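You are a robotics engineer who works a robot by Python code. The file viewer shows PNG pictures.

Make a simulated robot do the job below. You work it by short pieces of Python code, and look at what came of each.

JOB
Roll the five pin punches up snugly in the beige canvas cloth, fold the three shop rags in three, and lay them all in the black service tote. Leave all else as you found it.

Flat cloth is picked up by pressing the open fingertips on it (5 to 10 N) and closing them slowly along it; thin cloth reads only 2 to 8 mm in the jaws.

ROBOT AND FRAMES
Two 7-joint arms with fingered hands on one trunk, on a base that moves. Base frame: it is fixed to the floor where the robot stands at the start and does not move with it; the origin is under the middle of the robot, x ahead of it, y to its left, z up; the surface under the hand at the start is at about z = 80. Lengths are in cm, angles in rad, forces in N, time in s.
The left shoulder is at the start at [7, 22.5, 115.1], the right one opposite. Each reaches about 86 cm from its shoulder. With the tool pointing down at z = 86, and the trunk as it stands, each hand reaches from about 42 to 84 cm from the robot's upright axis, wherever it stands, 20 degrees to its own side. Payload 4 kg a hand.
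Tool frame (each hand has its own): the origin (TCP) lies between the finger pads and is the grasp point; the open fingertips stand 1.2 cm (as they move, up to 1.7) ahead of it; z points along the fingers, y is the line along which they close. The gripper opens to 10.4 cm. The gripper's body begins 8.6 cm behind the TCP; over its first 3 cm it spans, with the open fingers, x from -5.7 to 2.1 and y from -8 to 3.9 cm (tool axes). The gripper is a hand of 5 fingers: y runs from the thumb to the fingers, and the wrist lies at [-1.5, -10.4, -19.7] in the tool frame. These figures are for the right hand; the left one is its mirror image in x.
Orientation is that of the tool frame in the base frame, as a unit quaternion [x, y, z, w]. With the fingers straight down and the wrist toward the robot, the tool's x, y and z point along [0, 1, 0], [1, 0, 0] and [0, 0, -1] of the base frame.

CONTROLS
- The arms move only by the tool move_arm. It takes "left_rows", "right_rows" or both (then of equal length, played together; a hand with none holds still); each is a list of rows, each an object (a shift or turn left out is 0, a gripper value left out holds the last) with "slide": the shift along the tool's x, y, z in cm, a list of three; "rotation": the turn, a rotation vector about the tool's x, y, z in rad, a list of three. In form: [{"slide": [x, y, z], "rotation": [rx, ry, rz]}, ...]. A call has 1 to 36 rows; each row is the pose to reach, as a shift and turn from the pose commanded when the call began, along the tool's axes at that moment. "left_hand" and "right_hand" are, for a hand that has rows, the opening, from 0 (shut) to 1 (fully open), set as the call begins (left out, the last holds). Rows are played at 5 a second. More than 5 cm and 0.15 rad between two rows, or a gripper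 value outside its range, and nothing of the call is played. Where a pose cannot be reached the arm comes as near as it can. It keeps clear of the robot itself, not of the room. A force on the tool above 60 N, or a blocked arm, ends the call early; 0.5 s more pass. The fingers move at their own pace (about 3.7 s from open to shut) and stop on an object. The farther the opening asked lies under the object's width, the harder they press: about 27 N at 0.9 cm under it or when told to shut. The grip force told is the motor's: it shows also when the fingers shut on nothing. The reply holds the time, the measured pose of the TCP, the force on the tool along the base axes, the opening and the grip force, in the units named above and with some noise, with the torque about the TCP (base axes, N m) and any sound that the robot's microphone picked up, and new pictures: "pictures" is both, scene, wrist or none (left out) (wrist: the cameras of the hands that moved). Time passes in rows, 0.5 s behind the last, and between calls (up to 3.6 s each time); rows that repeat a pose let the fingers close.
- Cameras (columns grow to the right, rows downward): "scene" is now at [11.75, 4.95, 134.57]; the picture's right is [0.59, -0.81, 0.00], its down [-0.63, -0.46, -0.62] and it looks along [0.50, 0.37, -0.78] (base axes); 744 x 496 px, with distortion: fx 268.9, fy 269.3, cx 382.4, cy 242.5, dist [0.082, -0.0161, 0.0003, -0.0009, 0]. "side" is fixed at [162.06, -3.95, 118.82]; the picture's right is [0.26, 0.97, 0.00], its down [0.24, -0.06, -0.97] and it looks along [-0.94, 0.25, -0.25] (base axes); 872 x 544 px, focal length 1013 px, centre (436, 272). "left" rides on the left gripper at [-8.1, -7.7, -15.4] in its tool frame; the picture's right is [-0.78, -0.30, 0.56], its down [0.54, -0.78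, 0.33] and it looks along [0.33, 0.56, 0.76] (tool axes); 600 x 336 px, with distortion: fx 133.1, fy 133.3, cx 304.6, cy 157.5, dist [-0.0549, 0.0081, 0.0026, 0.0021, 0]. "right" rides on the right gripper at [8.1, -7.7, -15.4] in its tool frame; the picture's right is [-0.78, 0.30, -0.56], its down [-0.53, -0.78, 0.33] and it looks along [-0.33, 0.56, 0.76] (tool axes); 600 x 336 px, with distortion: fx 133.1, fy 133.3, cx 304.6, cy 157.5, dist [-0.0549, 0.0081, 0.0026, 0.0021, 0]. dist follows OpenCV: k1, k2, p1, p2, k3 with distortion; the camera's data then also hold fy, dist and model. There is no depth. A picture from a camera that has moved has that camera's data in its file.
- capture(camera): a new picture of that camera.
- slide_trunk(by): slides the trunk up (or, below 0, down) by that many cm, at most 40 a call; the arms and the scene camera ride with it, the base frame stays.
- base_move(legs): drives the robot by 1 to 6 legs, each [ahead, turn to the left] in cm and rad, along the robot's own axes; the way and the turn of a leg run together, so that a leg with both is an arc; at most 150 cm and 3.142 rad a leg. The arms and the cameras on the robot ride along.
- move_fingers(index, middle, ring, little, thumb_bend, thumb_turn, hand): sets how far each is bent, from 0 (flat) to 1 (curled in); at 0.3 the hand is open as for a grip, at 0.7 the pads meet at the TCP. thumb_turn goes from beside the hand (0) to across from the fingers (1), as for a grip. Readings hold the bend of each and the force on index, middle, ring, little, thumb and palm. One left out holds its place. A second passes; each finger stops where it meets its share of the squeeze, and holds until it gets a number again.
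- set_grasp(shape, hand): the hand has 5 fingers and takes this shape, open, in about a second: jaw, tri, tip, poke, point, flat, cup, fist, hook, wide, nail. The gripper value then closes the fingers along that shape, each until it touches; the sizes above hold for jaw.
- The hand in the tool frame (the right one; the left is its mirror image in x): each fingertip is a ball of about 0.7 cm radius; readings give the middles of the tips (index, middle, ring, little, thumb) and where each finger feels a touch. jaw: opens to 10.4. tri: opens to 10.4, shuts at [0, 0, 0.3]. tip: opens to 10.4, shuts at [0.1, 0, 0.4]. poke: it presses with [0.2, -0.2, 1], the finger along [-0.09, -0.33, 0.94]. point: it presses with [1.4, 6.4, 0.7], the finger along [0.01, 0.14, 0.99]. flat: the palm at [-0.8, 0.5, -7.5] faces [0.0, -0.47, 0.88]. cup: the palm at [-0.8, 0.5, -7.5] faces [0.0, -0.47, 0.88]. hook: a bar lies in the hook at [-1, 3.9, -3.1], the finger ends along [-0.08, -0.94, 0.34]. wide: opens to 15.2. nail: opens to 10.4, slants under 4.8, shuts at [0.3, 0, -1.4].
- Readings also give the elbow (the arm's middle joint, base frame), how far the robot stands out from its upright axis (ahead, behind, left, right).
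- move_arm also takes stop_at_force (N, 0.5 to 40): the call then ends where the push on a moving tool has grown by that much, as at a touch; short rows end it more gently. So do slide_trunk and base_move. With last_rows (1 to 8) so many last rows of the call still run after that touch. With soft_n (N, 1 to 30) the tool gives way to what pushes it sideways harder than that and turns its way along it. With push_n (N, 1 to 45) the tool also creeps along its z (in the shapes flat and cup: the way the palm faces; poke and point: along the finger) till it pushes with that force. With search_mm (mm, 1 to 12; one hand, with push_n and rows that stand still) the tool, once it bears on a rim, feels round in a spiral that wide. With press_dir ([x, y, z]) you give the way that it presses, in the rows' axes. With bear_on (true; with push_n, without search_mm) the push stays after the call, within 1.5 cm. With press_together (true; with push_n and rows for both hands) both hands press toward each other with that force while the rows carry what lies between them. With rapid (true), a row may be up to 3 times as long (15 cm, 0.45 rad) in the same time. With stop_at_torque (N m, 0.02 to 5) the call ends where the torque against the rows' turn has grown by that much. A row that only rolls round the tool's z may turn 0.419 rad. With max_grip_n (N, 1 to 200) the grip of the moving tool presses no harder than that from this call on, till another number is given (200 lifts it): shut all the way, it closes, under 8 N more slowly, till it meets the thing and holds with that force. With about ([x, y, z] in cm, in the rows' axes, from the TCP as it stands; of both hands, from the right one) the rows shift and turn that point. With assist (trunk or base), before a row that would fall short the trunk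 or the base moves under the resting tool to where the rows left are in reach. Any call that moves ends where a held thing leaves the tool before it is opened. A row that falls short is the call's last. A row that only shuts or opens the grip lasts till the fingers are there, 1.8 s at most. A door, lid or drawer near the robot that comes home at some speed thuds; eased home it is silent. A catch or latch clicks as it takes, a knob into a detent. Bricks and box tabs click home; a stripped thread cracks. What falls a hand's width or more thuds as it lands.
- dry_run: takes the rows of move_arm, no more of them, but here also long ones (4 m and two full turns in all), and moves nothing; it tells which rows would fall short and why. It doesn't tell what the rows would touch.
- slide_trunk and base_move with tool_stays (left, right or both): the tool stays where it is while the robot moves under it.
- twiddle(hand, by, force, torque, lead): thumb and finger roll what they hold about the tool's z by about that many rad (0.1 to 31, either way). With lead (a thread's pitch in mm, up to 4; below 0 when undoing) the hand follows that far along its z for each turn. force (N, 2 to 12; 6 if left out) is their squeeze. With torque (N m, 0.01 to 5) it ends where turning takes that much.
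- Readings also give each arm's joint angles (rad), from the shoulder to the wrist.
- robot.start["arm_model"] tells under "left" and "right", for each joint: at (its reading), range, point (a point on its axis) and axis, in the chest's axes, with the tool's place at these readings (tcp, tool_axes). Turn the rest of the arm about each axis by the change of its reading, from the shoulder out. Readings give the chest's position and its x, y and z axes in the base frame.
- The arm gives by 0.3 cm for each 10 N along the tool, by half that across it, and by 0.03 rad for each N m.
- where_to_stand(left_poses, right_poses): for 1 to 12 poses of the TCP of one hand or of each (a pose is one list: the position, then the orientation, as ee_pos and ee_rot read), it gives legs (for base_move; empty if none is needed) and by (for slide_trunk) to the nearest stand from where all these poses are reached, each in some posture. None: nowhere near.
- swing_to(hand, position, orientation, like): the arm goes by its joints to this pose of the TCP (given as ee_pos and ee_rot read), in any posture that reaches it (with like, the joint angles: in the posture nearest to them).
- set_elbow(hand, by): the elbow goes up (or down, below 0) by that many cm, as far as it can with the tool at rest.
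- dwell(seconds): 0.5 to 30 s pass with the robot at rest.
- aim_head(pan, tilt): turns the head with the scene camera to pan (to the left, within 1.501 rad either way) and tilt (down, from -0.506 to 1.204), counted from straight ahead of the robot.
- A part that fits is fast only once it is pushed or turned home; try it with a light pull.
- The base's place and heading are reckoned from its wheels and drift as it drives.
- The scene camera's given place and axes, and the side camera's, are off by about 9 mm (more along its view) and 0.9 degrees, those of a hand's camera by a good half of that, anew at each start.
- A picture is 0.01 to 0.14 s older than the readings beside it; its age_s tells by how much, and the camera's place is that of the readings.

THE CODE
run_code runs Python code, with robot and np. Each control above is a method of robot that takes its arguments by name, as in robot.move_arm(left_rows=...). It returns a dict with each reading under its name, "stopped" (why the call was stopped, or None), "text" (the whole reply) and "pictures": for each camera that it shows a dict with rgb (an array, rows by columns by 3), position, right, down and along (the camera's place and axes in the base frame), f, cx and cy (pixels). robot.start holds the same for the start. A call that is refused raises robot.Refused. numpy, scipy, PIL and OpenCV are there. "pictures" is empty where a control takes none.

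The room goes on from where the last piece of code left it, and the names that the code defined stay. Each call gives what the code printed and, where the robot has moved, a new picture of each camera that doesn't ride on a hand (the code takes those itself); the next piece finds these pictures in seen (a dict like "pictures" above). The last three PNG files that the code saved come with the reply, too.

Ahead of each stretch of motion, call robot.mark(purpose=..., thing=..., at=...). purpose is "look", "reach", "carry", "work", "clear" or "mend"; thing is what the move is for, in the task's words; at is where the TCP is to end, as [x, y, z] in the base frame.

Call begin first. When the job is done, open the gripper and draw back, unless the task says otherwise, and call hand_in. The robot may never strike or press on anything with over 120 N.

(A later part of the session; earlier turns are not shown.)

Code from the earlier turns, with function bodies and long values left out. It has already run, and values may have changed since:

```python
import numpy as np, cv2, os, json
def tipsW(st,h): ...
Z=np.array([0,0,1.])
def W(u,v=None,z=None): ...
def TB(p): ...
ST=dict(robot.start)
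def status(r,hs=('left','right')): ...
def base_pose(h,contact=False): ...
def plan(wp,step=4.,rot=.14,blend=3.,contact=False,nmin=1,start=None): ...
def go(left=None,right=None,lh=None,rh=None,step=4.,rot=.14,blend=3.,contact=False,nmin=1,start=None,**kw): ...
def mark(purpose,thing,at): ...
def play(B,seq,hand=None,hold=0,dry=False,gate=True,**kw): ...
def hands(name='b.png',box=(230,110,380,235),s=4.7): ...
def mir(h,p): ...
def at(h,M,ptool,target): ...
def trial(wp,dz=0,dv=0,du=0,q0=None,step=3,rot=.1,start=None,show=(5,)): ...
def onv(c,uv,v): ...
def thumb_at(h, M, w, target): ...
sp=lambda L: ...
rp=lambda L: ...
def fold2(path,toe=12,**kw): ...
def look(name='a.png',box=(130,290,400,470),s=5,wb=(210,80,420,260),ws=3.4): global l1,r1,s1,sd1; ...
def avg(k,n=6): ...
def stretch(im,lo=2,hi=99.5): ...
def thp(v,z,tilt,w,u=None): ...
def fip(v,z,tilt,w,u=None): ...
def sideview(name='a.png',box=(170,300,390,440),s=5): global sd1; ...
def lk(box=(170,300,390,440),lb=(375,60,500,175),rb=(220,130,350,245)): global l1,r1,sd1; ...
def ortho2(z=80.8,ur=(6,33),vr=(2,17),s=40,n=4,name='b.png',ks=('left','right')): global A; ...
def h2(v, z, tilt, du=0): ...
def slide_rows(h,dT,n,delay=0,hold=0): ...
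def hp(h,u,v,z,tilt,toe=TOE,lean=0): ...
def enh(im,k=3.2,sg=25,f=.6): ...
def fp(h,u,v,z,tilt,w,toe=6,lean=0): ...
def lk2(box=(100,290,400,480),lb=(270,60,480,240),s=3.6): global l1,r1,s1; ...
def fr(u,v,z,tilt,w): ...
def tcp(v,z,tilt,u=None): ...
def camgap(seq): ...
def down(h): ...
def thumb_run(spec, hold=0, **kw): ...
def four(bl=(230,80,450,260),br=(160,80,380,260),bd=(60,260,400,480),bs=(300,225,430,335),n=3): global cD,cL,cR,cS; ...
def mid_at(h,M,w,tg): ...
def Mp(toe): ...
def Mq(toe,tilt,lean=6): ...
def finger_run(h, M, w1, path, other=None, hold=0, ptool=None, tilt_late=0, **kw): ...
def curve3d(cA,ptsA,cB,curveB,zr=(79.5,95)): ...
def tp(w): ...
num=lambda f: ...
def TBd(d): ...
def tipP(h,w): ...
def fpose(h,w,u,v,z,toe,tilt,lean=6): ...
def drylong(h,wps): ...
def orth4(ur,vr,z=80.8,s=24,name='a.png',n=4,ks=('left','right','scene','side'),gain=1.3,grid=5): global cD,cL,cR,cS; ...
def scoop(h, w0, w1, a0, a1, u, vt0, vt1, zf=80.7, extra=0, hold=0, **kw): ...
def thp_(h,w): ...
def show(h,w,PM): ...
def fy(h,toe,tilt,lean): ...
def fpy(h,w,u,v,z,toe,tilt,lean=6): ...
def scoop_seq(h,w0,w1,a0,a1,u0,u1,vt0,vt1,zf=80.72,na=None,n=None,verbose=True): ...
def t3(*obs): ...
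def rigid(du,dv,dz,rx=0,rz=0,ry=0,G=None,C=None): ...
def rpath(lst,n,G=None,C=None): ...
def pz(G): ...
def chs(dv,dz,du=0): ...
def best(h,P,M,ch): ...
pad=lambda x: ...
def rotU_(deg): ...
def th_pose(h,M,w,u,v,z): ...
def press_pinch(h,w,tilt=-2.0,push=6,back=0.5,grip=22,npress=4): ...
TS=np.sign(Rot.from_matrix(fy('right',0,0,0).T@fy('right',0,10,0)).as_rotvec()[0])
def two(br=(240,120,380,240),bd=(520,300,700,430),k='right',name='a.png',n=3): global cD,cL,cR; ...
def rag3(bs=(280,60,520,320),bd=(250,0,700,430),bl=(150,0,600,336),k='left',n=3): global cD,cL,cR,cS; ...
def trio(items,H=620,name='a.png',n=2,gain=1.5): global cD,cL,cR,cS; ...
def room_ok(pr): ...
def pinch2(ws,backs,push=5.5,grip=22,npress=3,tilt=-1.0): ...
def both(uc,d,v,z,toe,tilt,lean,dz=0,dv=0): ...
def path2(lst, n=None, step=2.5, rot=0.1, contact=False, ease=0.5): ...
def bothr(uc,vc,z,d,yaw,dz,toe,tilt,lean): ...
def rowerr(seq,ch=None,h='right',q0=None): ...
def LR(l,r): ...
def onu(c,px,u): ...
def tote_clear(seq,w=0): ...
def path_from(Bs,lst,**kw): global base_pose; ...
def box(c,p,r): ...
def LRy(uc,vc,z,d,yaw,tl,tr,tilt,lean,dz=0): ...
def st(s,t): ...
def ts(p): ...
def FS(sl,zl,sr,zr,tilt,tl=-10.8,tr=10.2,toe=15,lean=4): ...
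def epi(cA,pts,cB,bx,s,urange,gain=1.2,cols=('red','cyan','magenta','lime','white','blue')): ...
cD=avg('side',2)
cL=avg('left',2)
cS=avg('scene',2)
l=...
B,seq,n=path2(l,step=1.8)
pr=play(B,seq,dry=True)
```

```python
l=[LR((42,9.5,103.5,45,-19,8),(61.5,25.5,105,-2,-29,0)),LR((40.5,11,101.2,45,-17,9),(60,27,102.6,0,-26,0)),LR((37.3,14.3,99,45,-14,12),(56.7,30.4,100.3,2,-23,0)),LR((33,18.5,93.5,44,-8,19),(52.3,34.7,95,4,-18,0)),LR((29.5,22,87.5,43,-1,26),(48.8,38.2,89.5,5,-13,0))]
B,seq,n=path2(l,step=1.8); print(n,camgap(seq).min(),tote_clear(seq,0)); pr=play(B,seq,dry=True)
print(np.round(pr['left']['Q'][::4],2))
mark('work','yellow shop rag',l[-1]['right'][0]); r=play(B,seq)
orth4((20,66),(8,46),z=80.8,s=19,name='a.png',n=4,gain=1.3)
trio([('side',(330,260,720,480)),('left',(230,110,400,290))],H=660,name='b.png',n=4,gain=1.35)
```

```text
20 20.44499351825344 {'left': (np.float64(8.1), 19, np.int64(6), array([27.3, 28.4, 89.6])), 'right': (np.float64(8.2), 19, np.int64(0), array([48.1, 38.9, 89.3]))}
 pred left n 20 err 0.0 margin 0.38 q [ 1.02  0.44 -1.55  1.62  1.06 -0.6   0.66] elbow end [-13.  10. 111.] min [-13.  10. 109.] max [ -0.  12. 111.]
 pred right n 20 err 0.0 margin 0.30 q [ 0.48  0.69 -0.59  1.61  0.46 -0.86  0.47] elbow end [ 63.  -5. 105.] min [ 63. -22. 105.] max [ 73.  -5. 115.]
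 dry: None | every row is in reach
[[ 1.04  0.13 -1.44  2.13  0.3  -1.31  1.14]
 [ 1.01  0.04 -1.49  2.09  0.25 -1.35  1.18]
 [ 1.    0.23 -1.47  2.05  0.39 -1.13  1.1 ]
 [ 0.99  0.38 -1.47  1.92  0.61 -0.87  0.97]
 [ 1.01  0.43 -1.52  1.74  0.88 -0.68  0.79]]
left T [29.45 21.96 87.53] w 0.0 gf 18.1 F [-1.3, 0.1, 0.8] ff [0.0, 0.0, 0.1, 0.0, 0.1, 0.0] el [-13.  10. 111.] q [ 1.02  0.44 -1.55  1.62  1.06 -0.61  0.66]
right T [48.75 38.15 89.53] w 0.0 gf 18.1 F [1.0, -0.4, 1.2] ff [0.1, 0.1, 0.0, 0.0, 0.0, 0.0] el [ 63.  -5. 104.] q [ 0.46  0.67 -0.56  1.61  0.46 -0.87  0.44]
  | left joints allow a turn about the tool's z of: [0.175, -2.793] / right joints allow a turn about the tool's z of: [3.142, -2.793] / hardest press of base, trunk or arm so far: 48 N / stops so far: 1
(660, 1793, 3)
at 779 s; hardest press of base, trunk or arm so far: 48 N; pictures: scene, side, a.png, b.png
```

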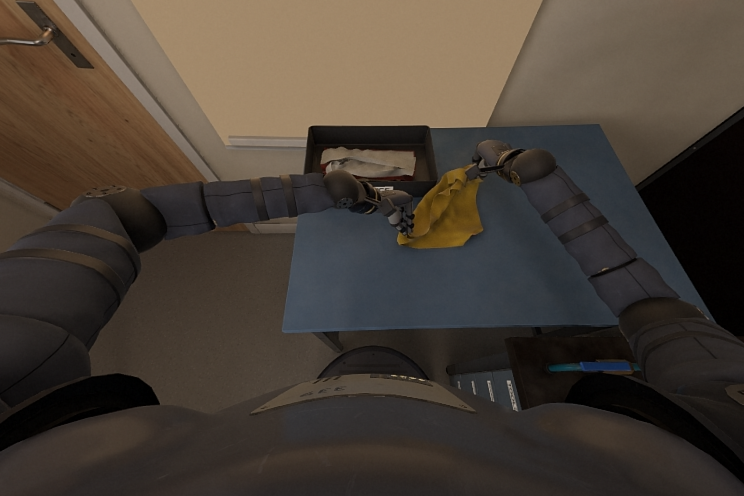

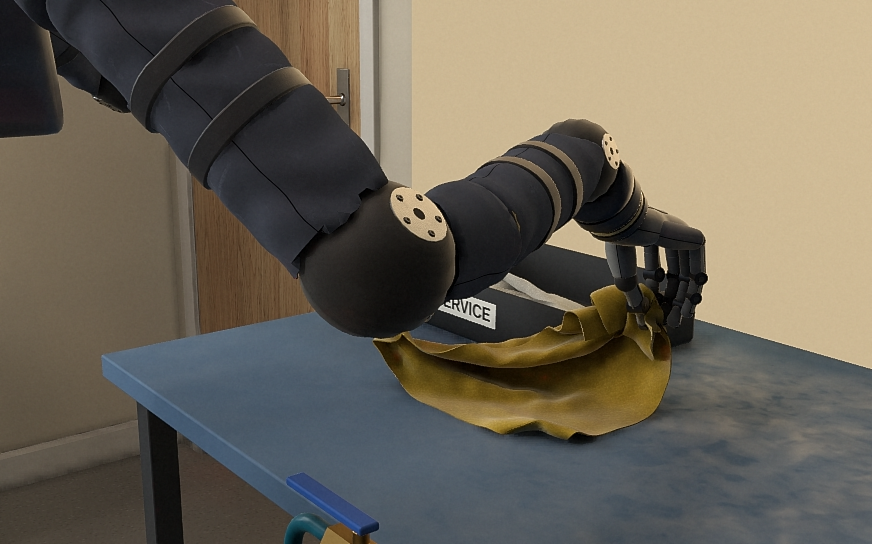

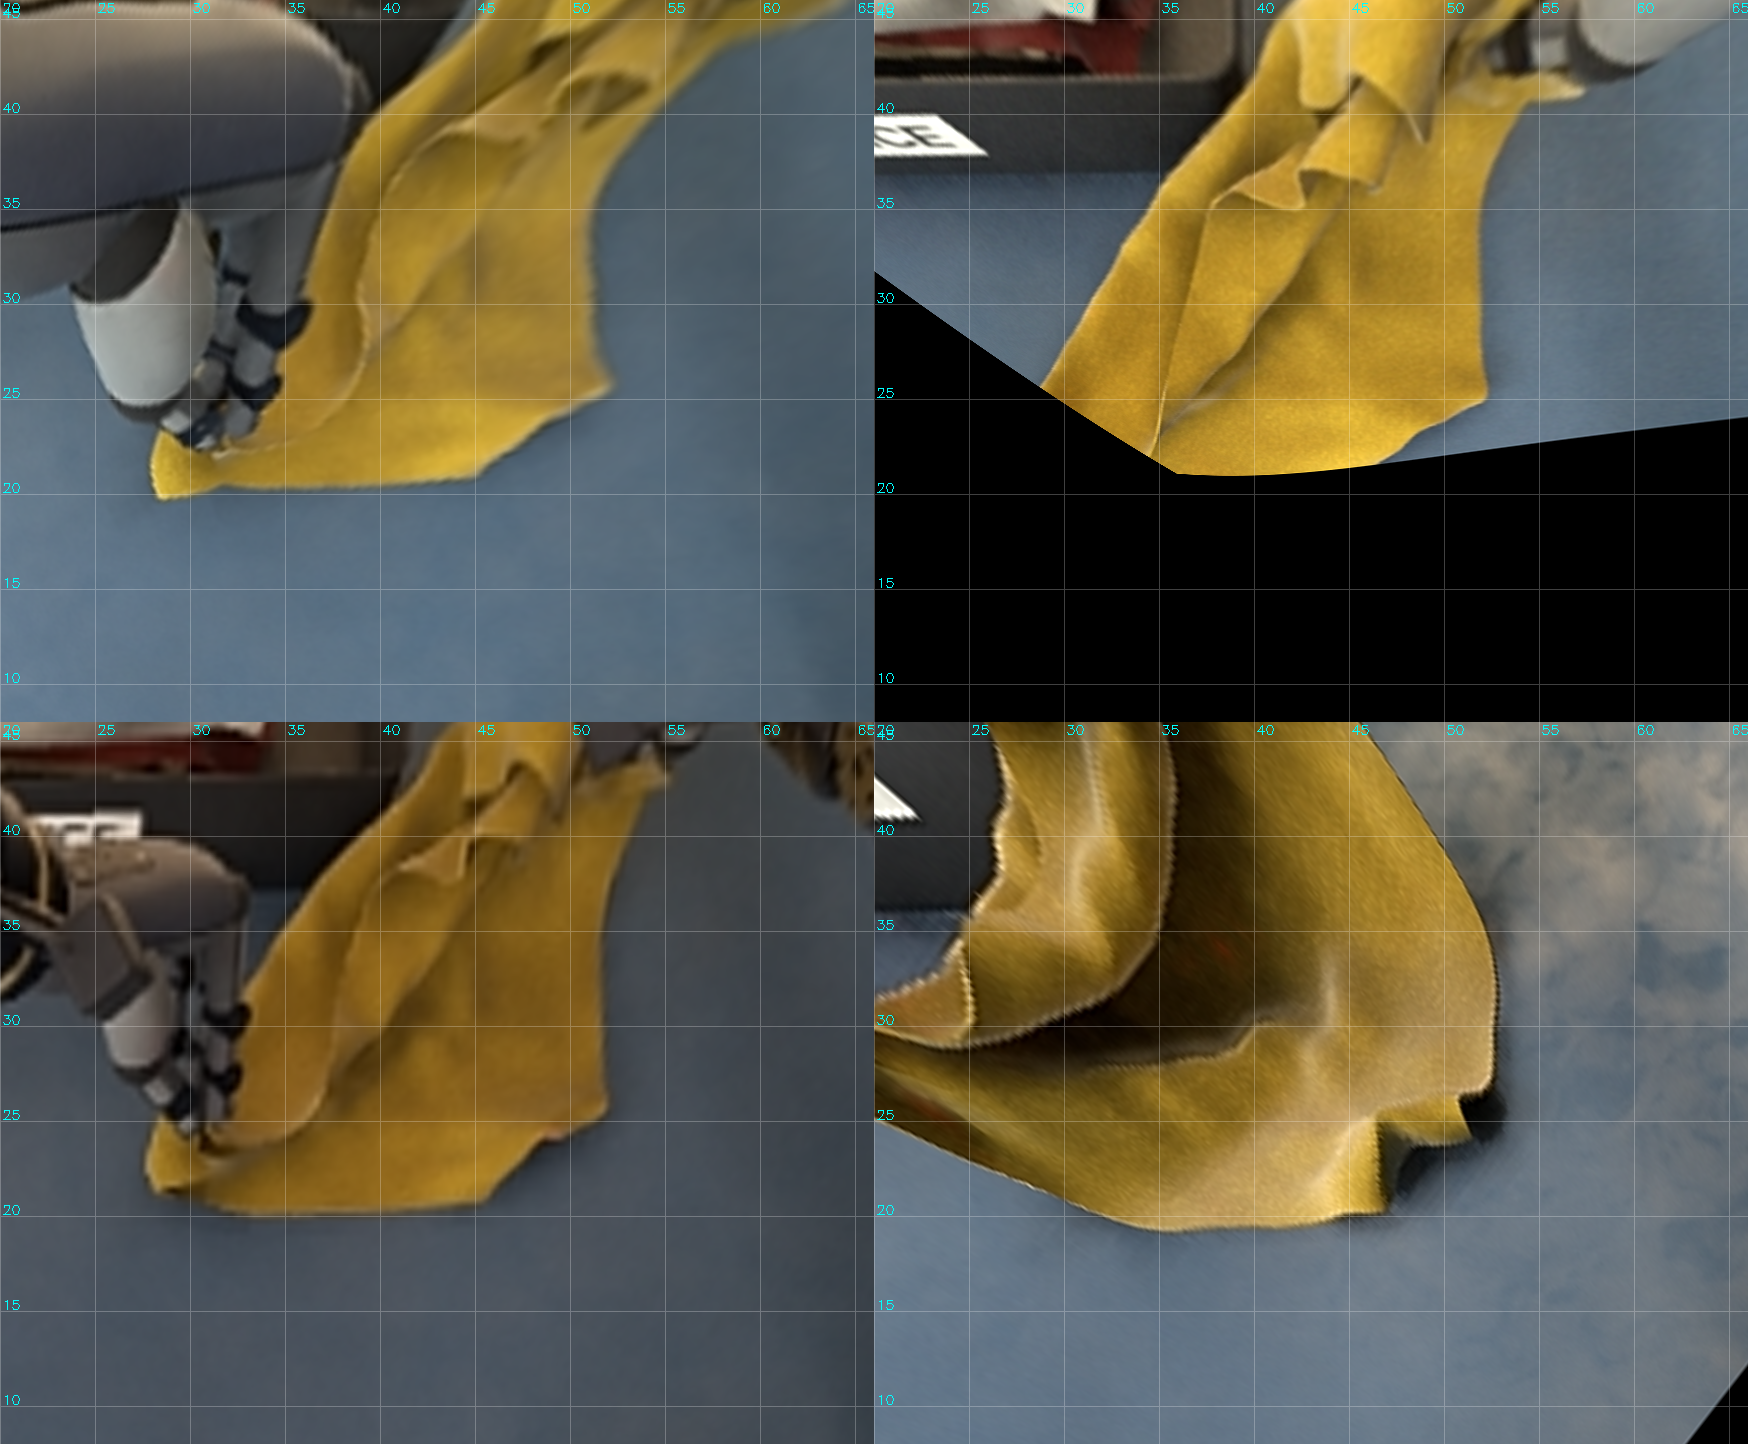

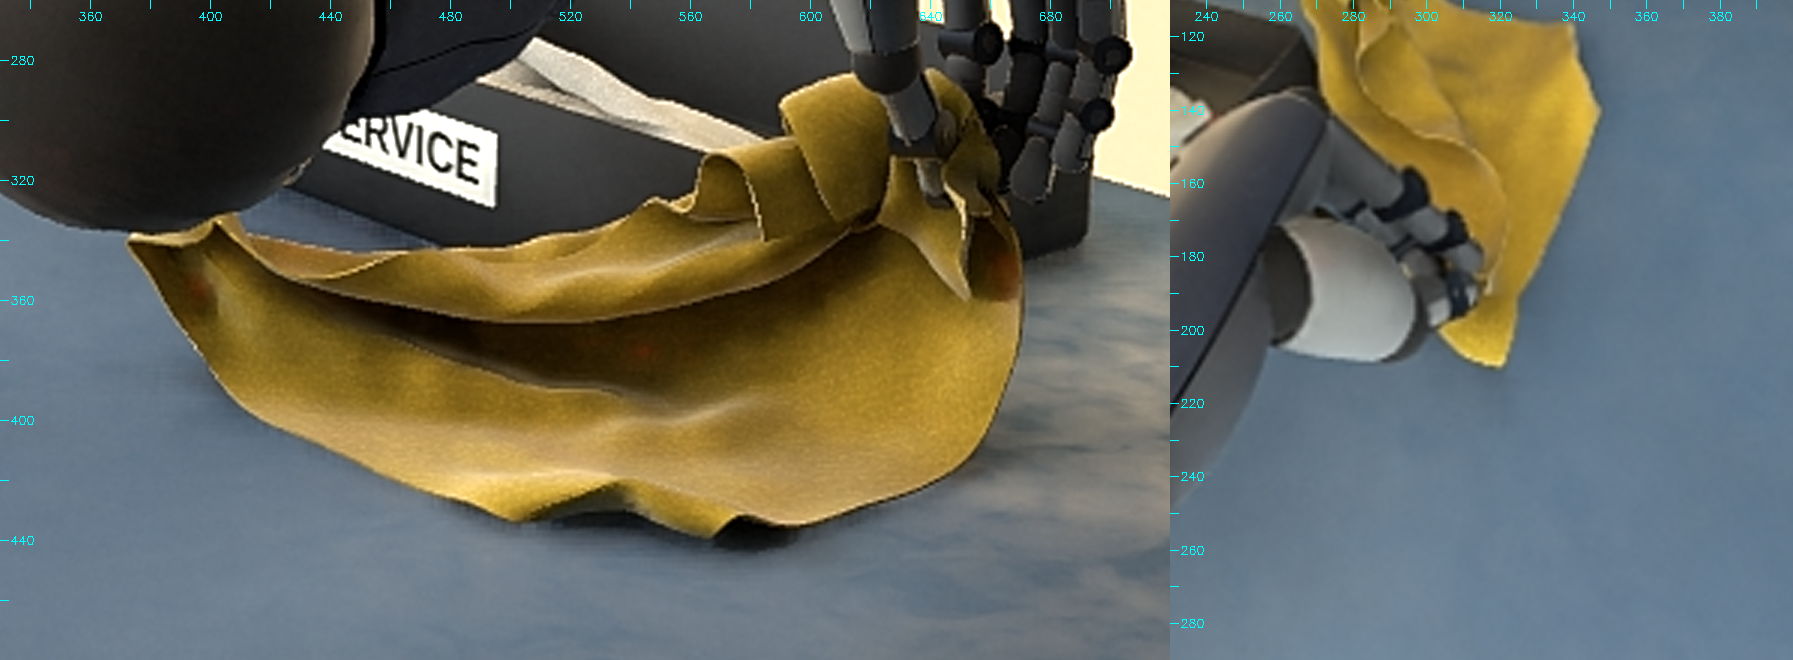

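```python
mark('clear','yellow shop rag',W(50,37,90))
r=go(right=[(W(49.6,39,84.8),fy('right',5,-8,0))],step=1.8)
P0,M0=base_pose('right',False)
M=fy('right',36,0.5,1); PM=th_pose('right',M,4.2,51.3,23.8,86)
B,seq,n=plan({'right':[(W(50.6,38.6,90.5),fy('right',8,-8,0)),(W(50.5,31,91),fy('right',24,-3,0)),PM]},step=2.3,rot=0.1,blend=2.5)
seq['right']=[(P0,M0)]*3+[(P0+Z*0.4,M0),(P0+Z*0.9,M0)]+seq['right'][1:]
mark('reach','yellow shop rag',PM[0]); r=play(B,seq,{'right':4.2/10.4})
orth4((20,66),(8,46),z=80.8,s=19,name='a.png',n=4,gain=1.3)
cD=avg('side',2); cR=avg('right',2); cL=avg('left',2)
P=W(49.5,25,81)
trio([('side',box(cD,P,75)),('right',box(cR,P,42)),('left',box(cL,P,35))],H=620,name='b.png',n=4,gain=1.35)
```

```text
right T [49.71 39.04 84.76] w 0.0 gf 18.2 F [-0.5, 0.2, 1.7] ff [0.0, 0.1, 0.1, 0.0, 0.0, 0.1] el [ 62.  -4. 104.] q [ 0.51  0.62 -0.6   1.42  0.52 -0.83  0.36]
  | right joints allow a turn about the tool's z of: [2.443, -1.571] / hardest press of base, trunk or arm so far: 48 N / stops so far: 1
right T [49.62 26.04 86.3 ] w 4.23 gf 0.0 F [-1.6, 0.8, -0.1] ff [0.0, 0.0, 0.0, 0.0, 0.0, 0.0] el [ 70.  -9. 110.] q [ 0.41  0.97 -0.67  1.73  1.14 -0.87 -0.21]
  | right joints allow a turn about the tool's z of: [2.618, -2.793] / hardest press of base, trunk or arm so far: 48 N / stops so far: 1
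(620, 1860, 3)
at 784 s; hardest press of base, trunk or arm so far: 48 N; pictures: scene, side, a.png, b.png
```

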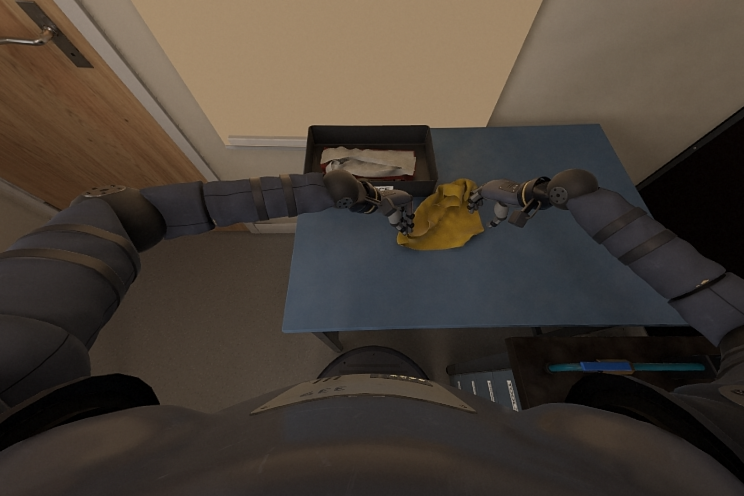

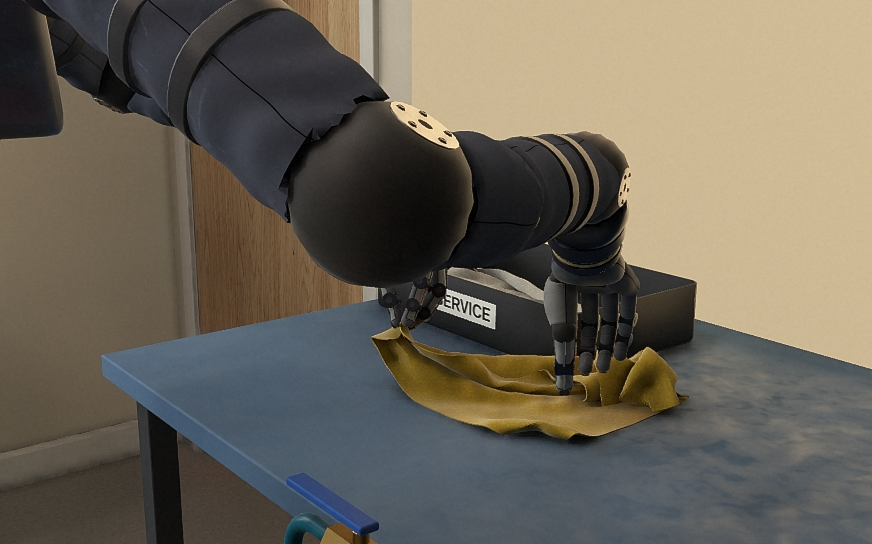

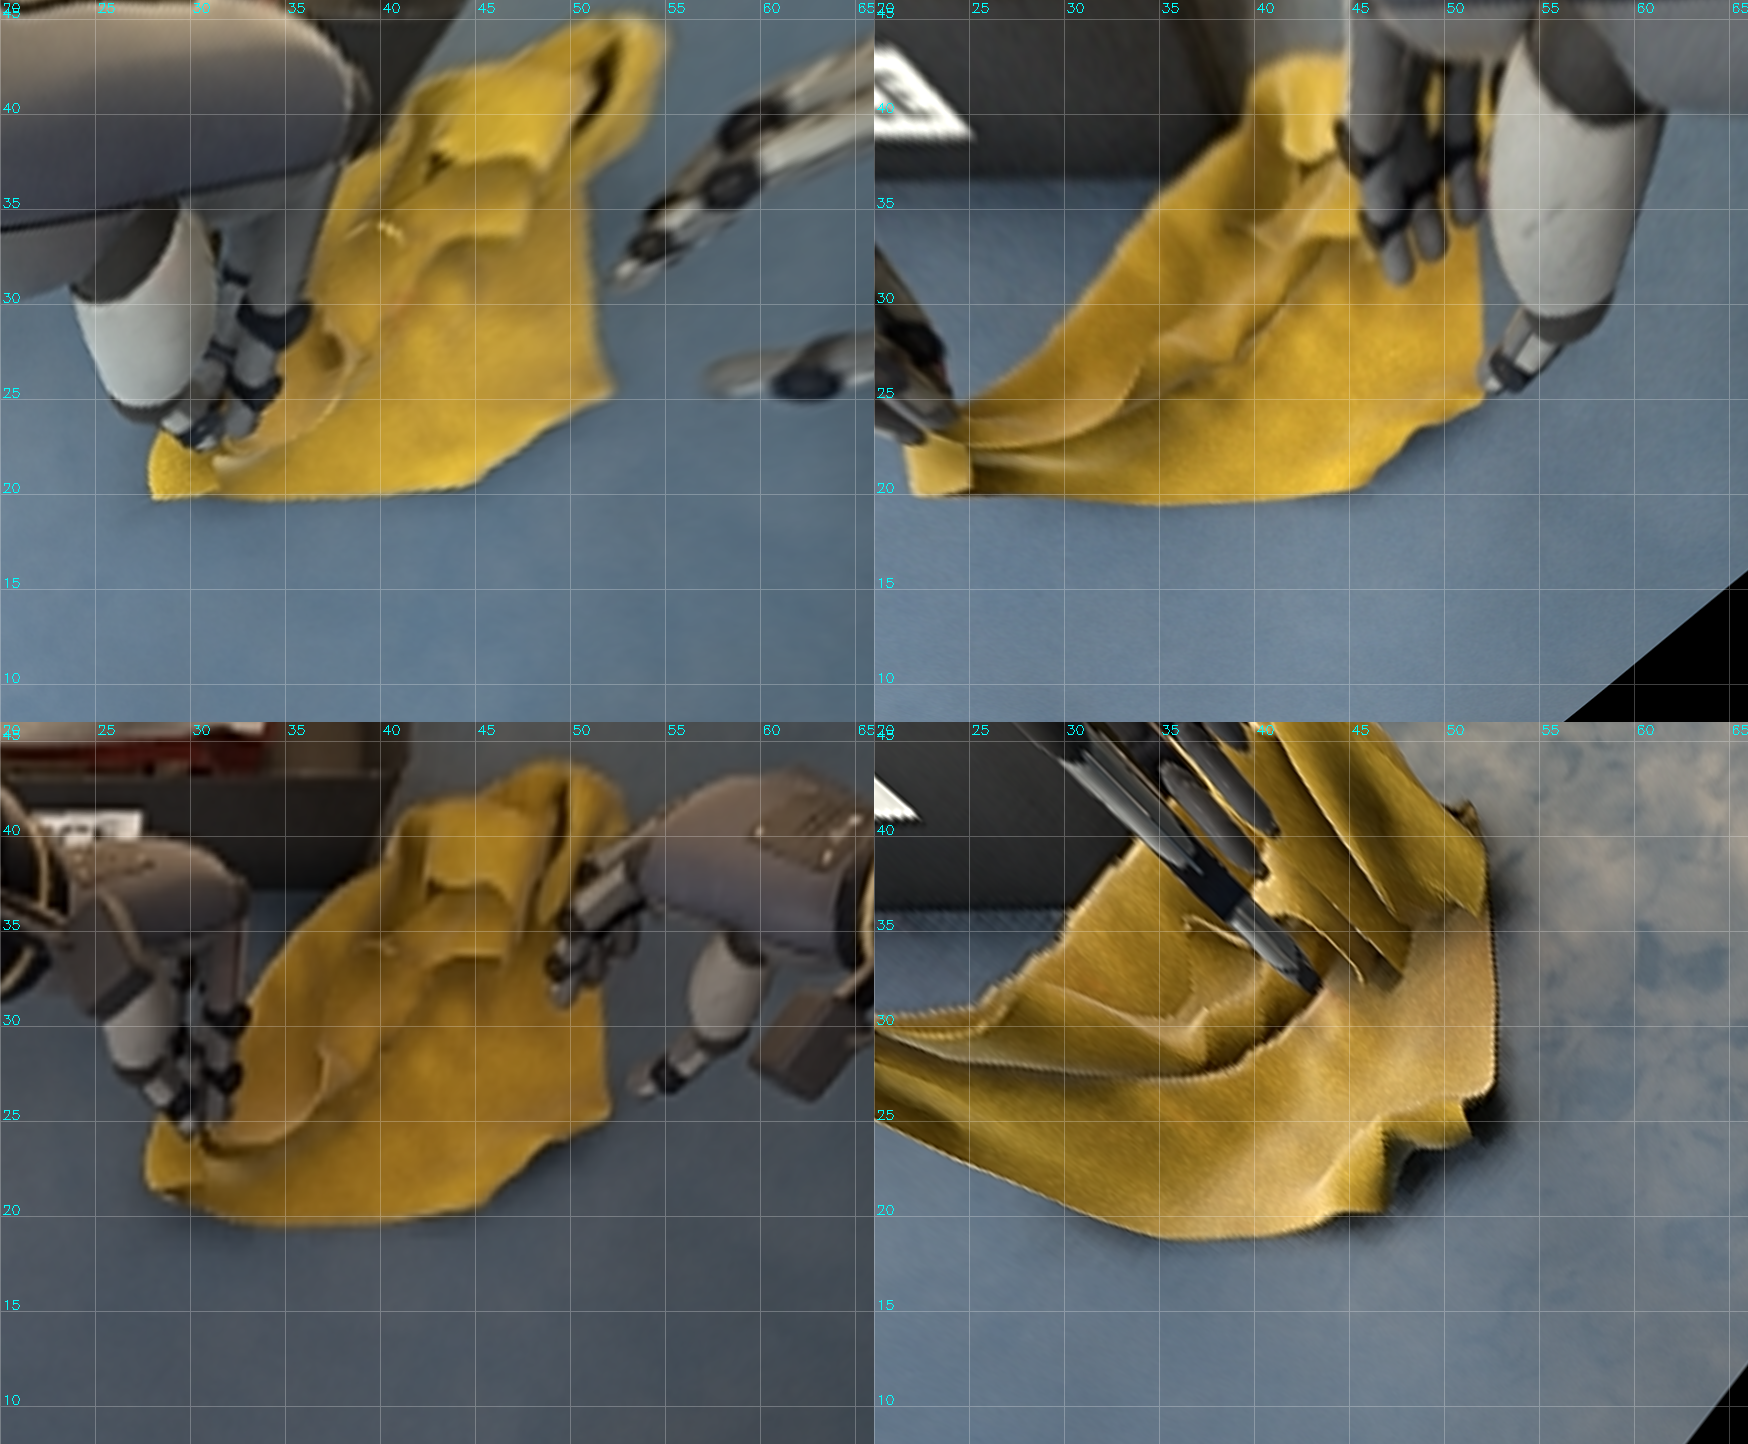

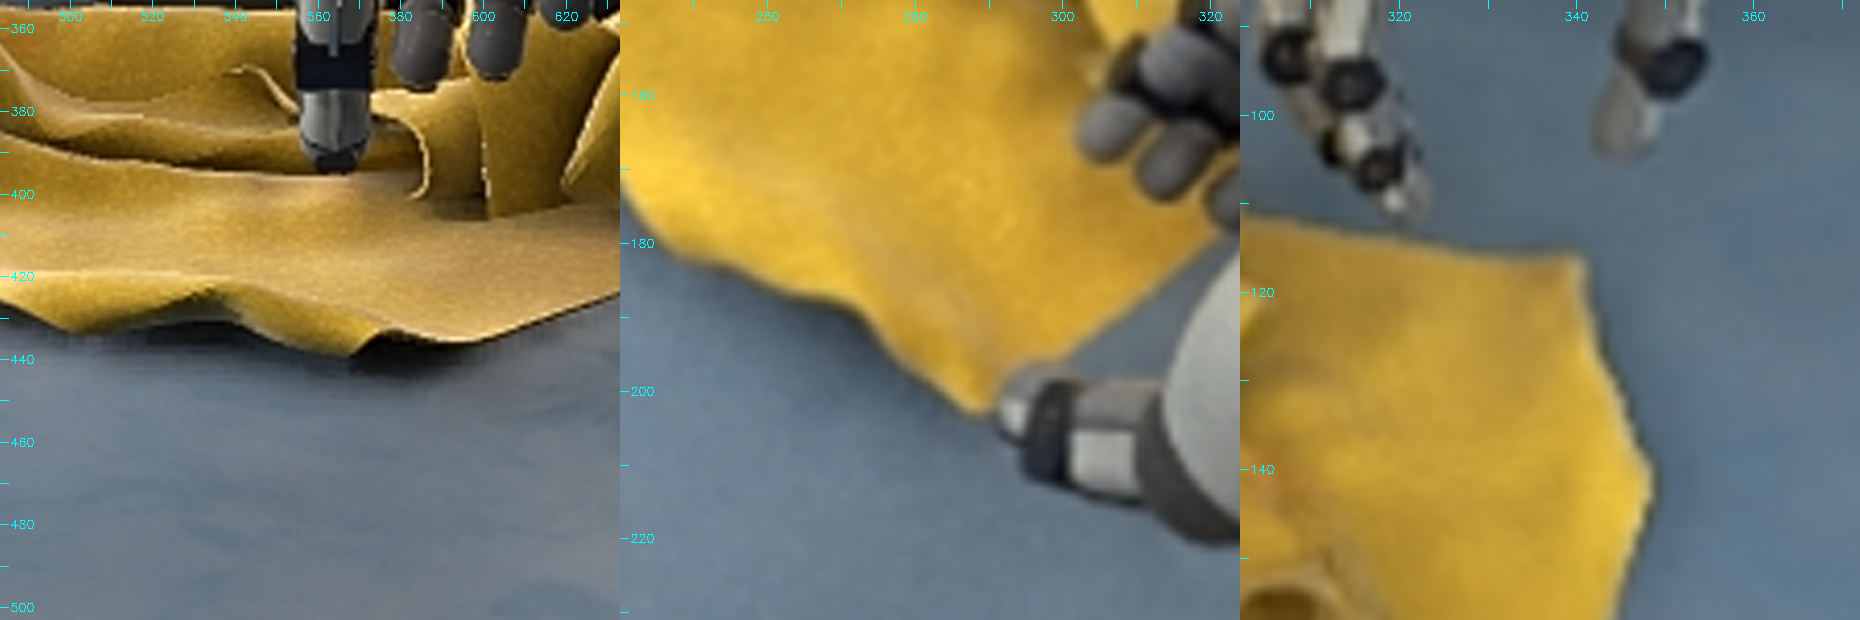

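```python
M=fy('right',36,2.0,1); w=3.2
PM=th_pose('right',M,w,50.35,22.4,81.35); show('right',w,PM)
mark('reach','yellow shop rag',PM[0])
r=go(right=[(PM[0]+Z*2.6,M),PM],rh=w/10.4,step=1.3,rot=0.1,blend=1.2,nmin=6)
rows=[{'slide':[0,0,0.25],'rotation':[0,0,0]}]+[{'slide':[0,0,0.45],'rotation':[0,0,0]}]*3
r=robot.move_arm(right_rows=rows,push_n=7); status(r,('right',)); print([TB(p).round(2) for p in tipsW(ST,'right')])
cD=avg('side',2); cR=avg('right',2); cL=avg('left',2)
P=W(49,24.3,81)
trio([('side',box(cD,P,65)),('right',box(cR,P,42)),('left',box(cL,P,30))],H=620,name='b.png',n=4,gain=1.35)
```

```text
right TCP [49.  24.3 81.6] mid [48.5 26.9 81.1] idx [47.1 25.8 81.1] ring [49.8 27.9 81.4] th [50.3 22.4 81.4] cam [46.8 13.9 97.4] wr [ 56.1  17.6 101.6]
right T [48.92 24.41 81.52] w 3.39 gf 0.0 F [-0.6, -0.5, 1.5] ff [0.0, 0.0, 0.0, 0.0, 0.0, 0.0] el [ 69. -10. 108.] q [ 0.34  0.93 -0.71  1.68  1.08 -0.8  -0.22]
  | right joints allow a turn about the tool's z of: [2.793, -2.793] / hardest press of base, trunk or arm so far: 48 N / stops so far: 1
right T [48.85 24.54 81.32] w 3.19 gf 0.1 F [0.2, 0.0, 9.2] ff [0.0, 0.1, 0.0, 0.0, 0.0, 0.0] el [ 69. -10. 108.] q [ 0.34  0.92 -0.71  1.68  1.08 -0.78 -0.23]
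  | right joints allow a turn about the tool's z of: [2.793, -2.793] / hardest press of base, trunk or arm so far: 48 N / stops so far: 1
[array([47.07, 25.9 , 80.84]), array([48.41, 26.97, 80.85]), array([49.72, 28.13, 81.25]), array([50.79, 29.22, 82.42]), array([50.27, 22.66, 81.2 ])]
(620, 1860, 3)
at 787 s; hardest press of base, trunk or arm so far: 48 N; pictures: scene, side, b.png
```

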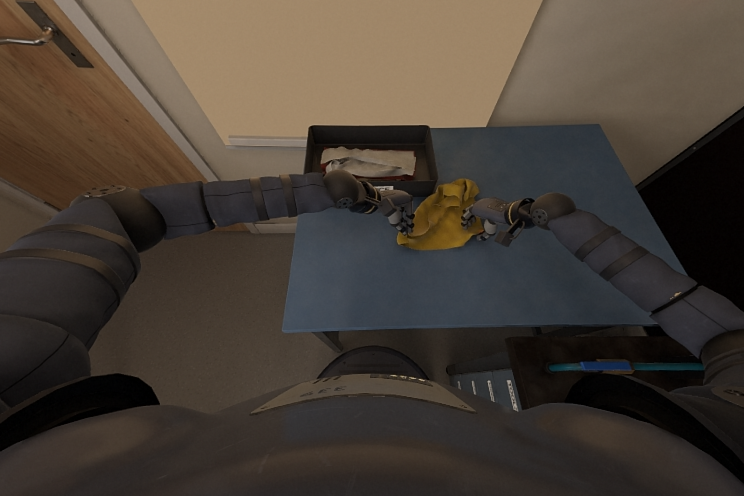

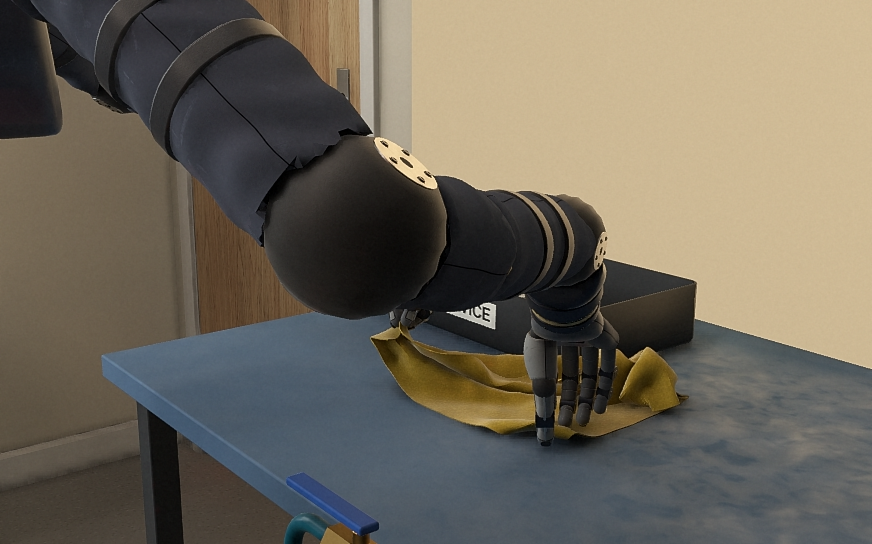

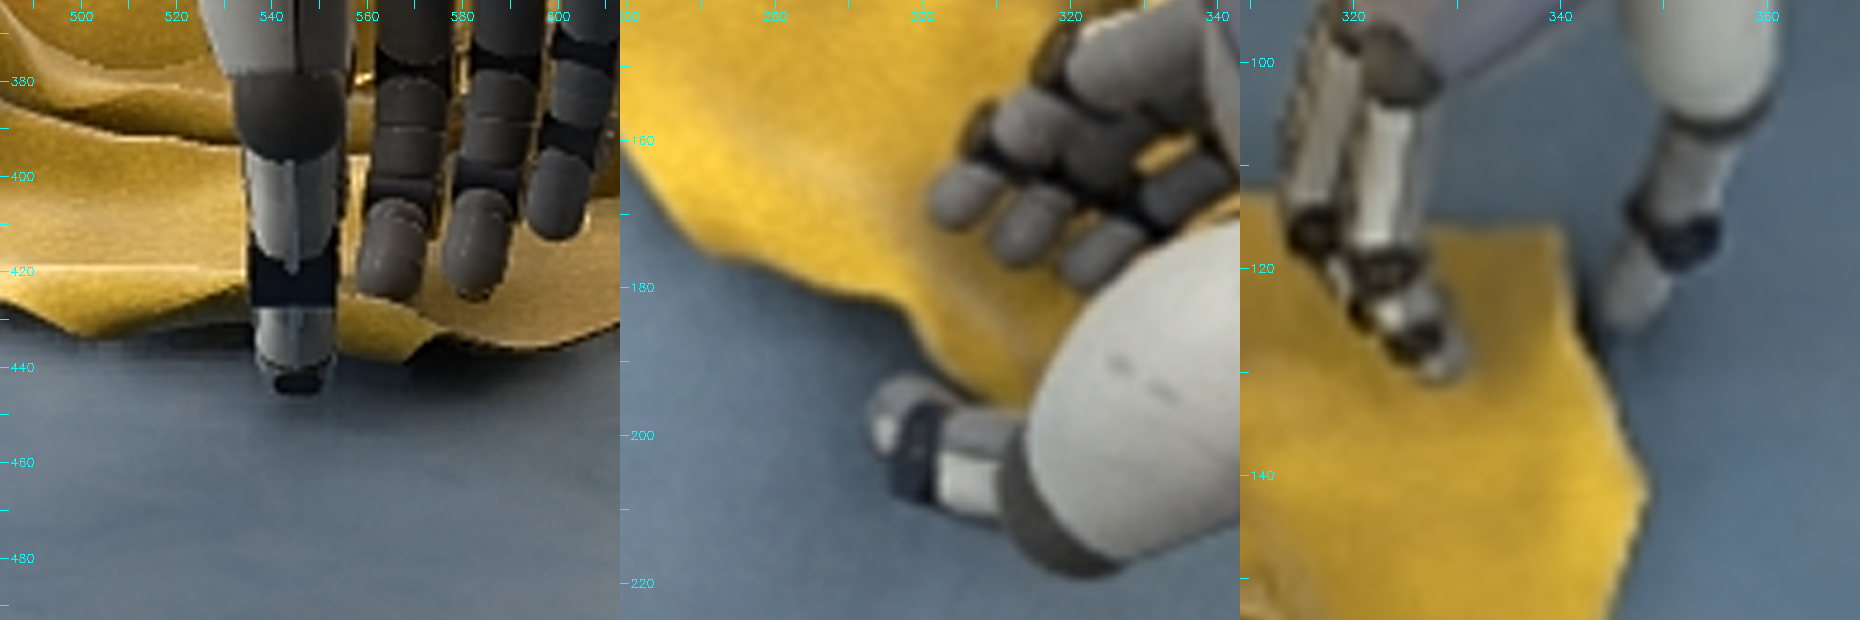

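```python
rows=[{'slide':[0,0.0,0.1*min(1,k/2)],'rotation':[np.radians(-4.2*min(1,k/2))*TS,0,0]} for k in range(1,4)]
r=robot.move_arm(right_rows=rows,push_n=7); status(r,('right',)); print([TB(p).round(2) for p in tipsW(ST,'right')])
rows=[{'slide':[0,0.15*min(3.2,0.56*k),0],'rotation':[0,0,0]} for k in range(1,10)]
r=robot.move_arm(right_rows=rows,right_hand=0.0,push_n=7,max_grip_n=18); status(r,('right',)); print([TB(p).round(2) for p in tipsW(ST,'right')])
cD=avg('side',2); cR=avg('right',2); cL=avg('left',2)
trio([('side',box(cD,P,65)),('right',box(cR,P,42)),('left',box(cL,P,30))],H=620,name='b.png',n=4,gain=1.35)
```

```text
right T [48.93 24.46 81.32] w 3.19 gf 0.0 F [0.0, -0.1, 7.6] ff [0.0, 0.1, 0.0, 0.1, 6.3, 0.0] el [ 69. -11. 108.] q [ 0.3   0.94 -0.69  1.68  1.12 -0.7  -0.27]
  | right joints allow a turn about the tool's z of: [2.793, -2.967] / hardest press of base, trunk or arm so far: 48 N / stops so far: 1
[array([47.05, 26.04, 81.  ]), array([48.34, 27.1 , 80.88]), array([49.79, 28.05, 81.38]), array([50.91, 29.09, 82.55]), array([50.31, 22.63, 80.97])]
right T [48.68 24.76 81.36] w 0.0 gf 18.0 F [1.3, -3.8, 6.5] ff [0.0, 0.0, 0.0, 0.0, 4.0, 0.0] el [ 69. -11. 108.] q [ 0.31  0.93 -0.69  1.68  1.12 -0.71 -0.27]
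  | right joints allow a turn about the tool's z of: [2.793, -2.793] / hardest press of base, trunk or arm so far: 48 N / stops so far: 1
[array([48.2 , 24.45, 80.97]), array([49.39, 25.7 , 81.01]), array([50.97, 26.37, 81.28]), array([52.09, 27.39, 82.39]), array([49.26, 23.87, 80.88])]
(620, 1860, 3)
at 792 s; hardest press of base, trunk or arm so far: 48 N; pictures: scene, side, b.png
```

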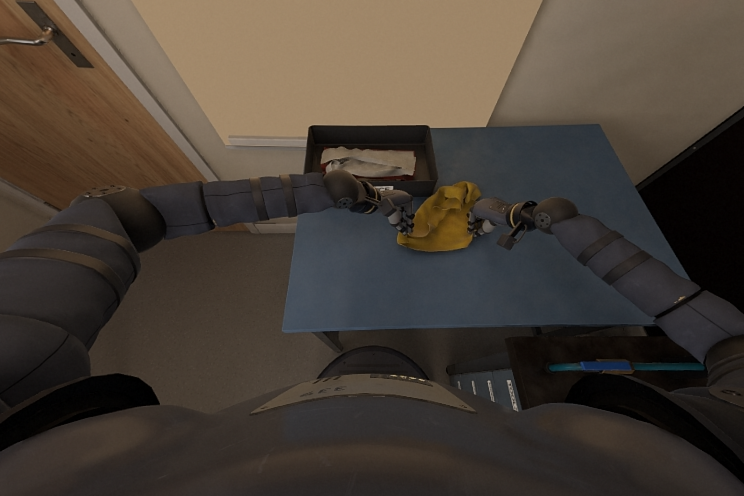

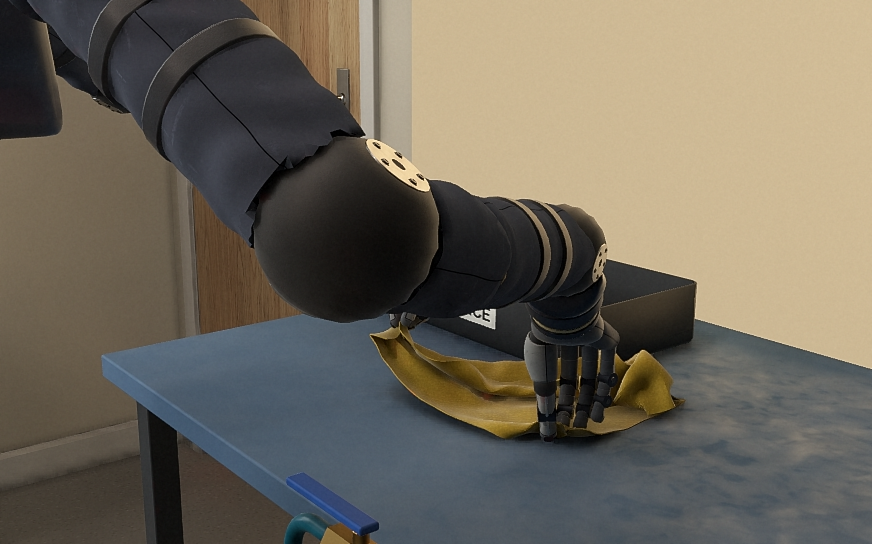

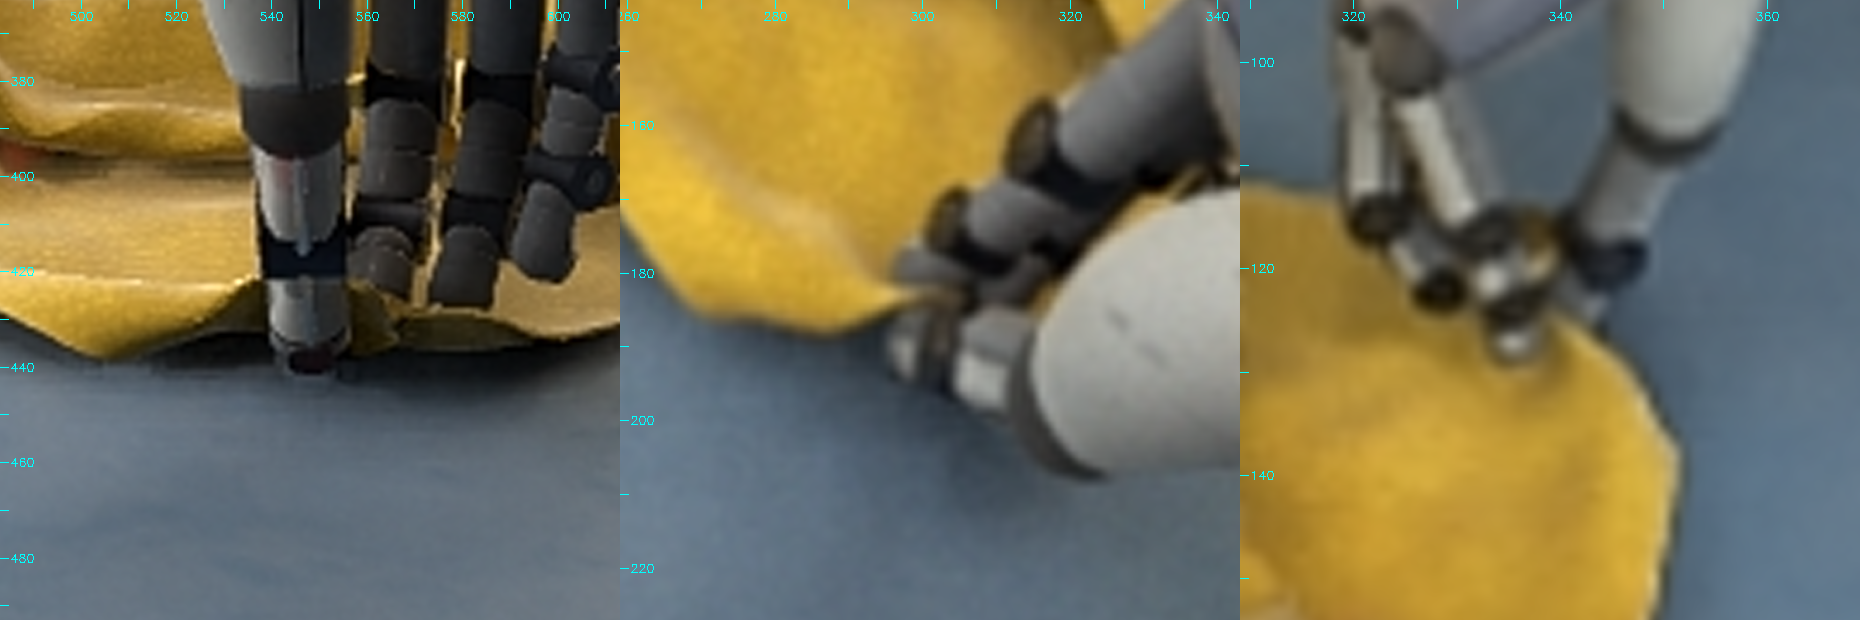

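```python
l=[LR((29.5,22,87.8,42,-2,24),(48.6,24.8,83,36,-3,1)),LR((28.8,22.3,91,38,-8,18),(48,24.8,89.5,32,-9,2)),LR((27,23,97,32,-16,12),(46.6,24.8,97,26,-17,4))]
B,seq,n=path2(l,step=1.6,contact=True); print(n,camgap(seq).min())
mark('work','yellow shop rag',l[-1]['right'][0]); r=play(B,seq)
trio([('side',(330,150,720,440)),('scene',(370,150,520,270))],H=700,name='a.png',n=4,gain=1.45)
trio([('right',(150,60,380,290)),('left',(230,60,460,290))],H=800,name='b.png',n=3,gain=1.2)
```

```text
12 20.969978449041328
left T [26.97 23.04 96.99] w 0.0 gf 18.5 F [-0.4, -0.1, 2.1] ff [0.0, 0.1, 0.0, 0.0, 0.0, 0.0] el [-16.   8. 110.] q [ 0.92  0.53 -1.37  2.05  0.34 -0.99  1.12]
right T [46.47 24.76 96.87] w 0.0 gf 17.5 F [-0.7, 1.6, -0.1] ff [0.1, 0.0, 0.1, 0.1, 0.0, 0.0] el [ 72. -15. 112.] q [ 0.16  1.12 -0.41  2.09  0.94 -0.66  0.24]
  | left joints allow a turn about the tool's z of: [0.698, -1.222] / right joints allow a turn about the tool's z of: [1.92, -3.491] / hardest press of base, trunk or arm so far: 48 N / stops so far: 1
(700, 1816, 3)
(800, 1600, 3)
at 795 s; hardest press of base, trunk or arm so far: 48 N; pictures: scene, side, a.png, b.png
```

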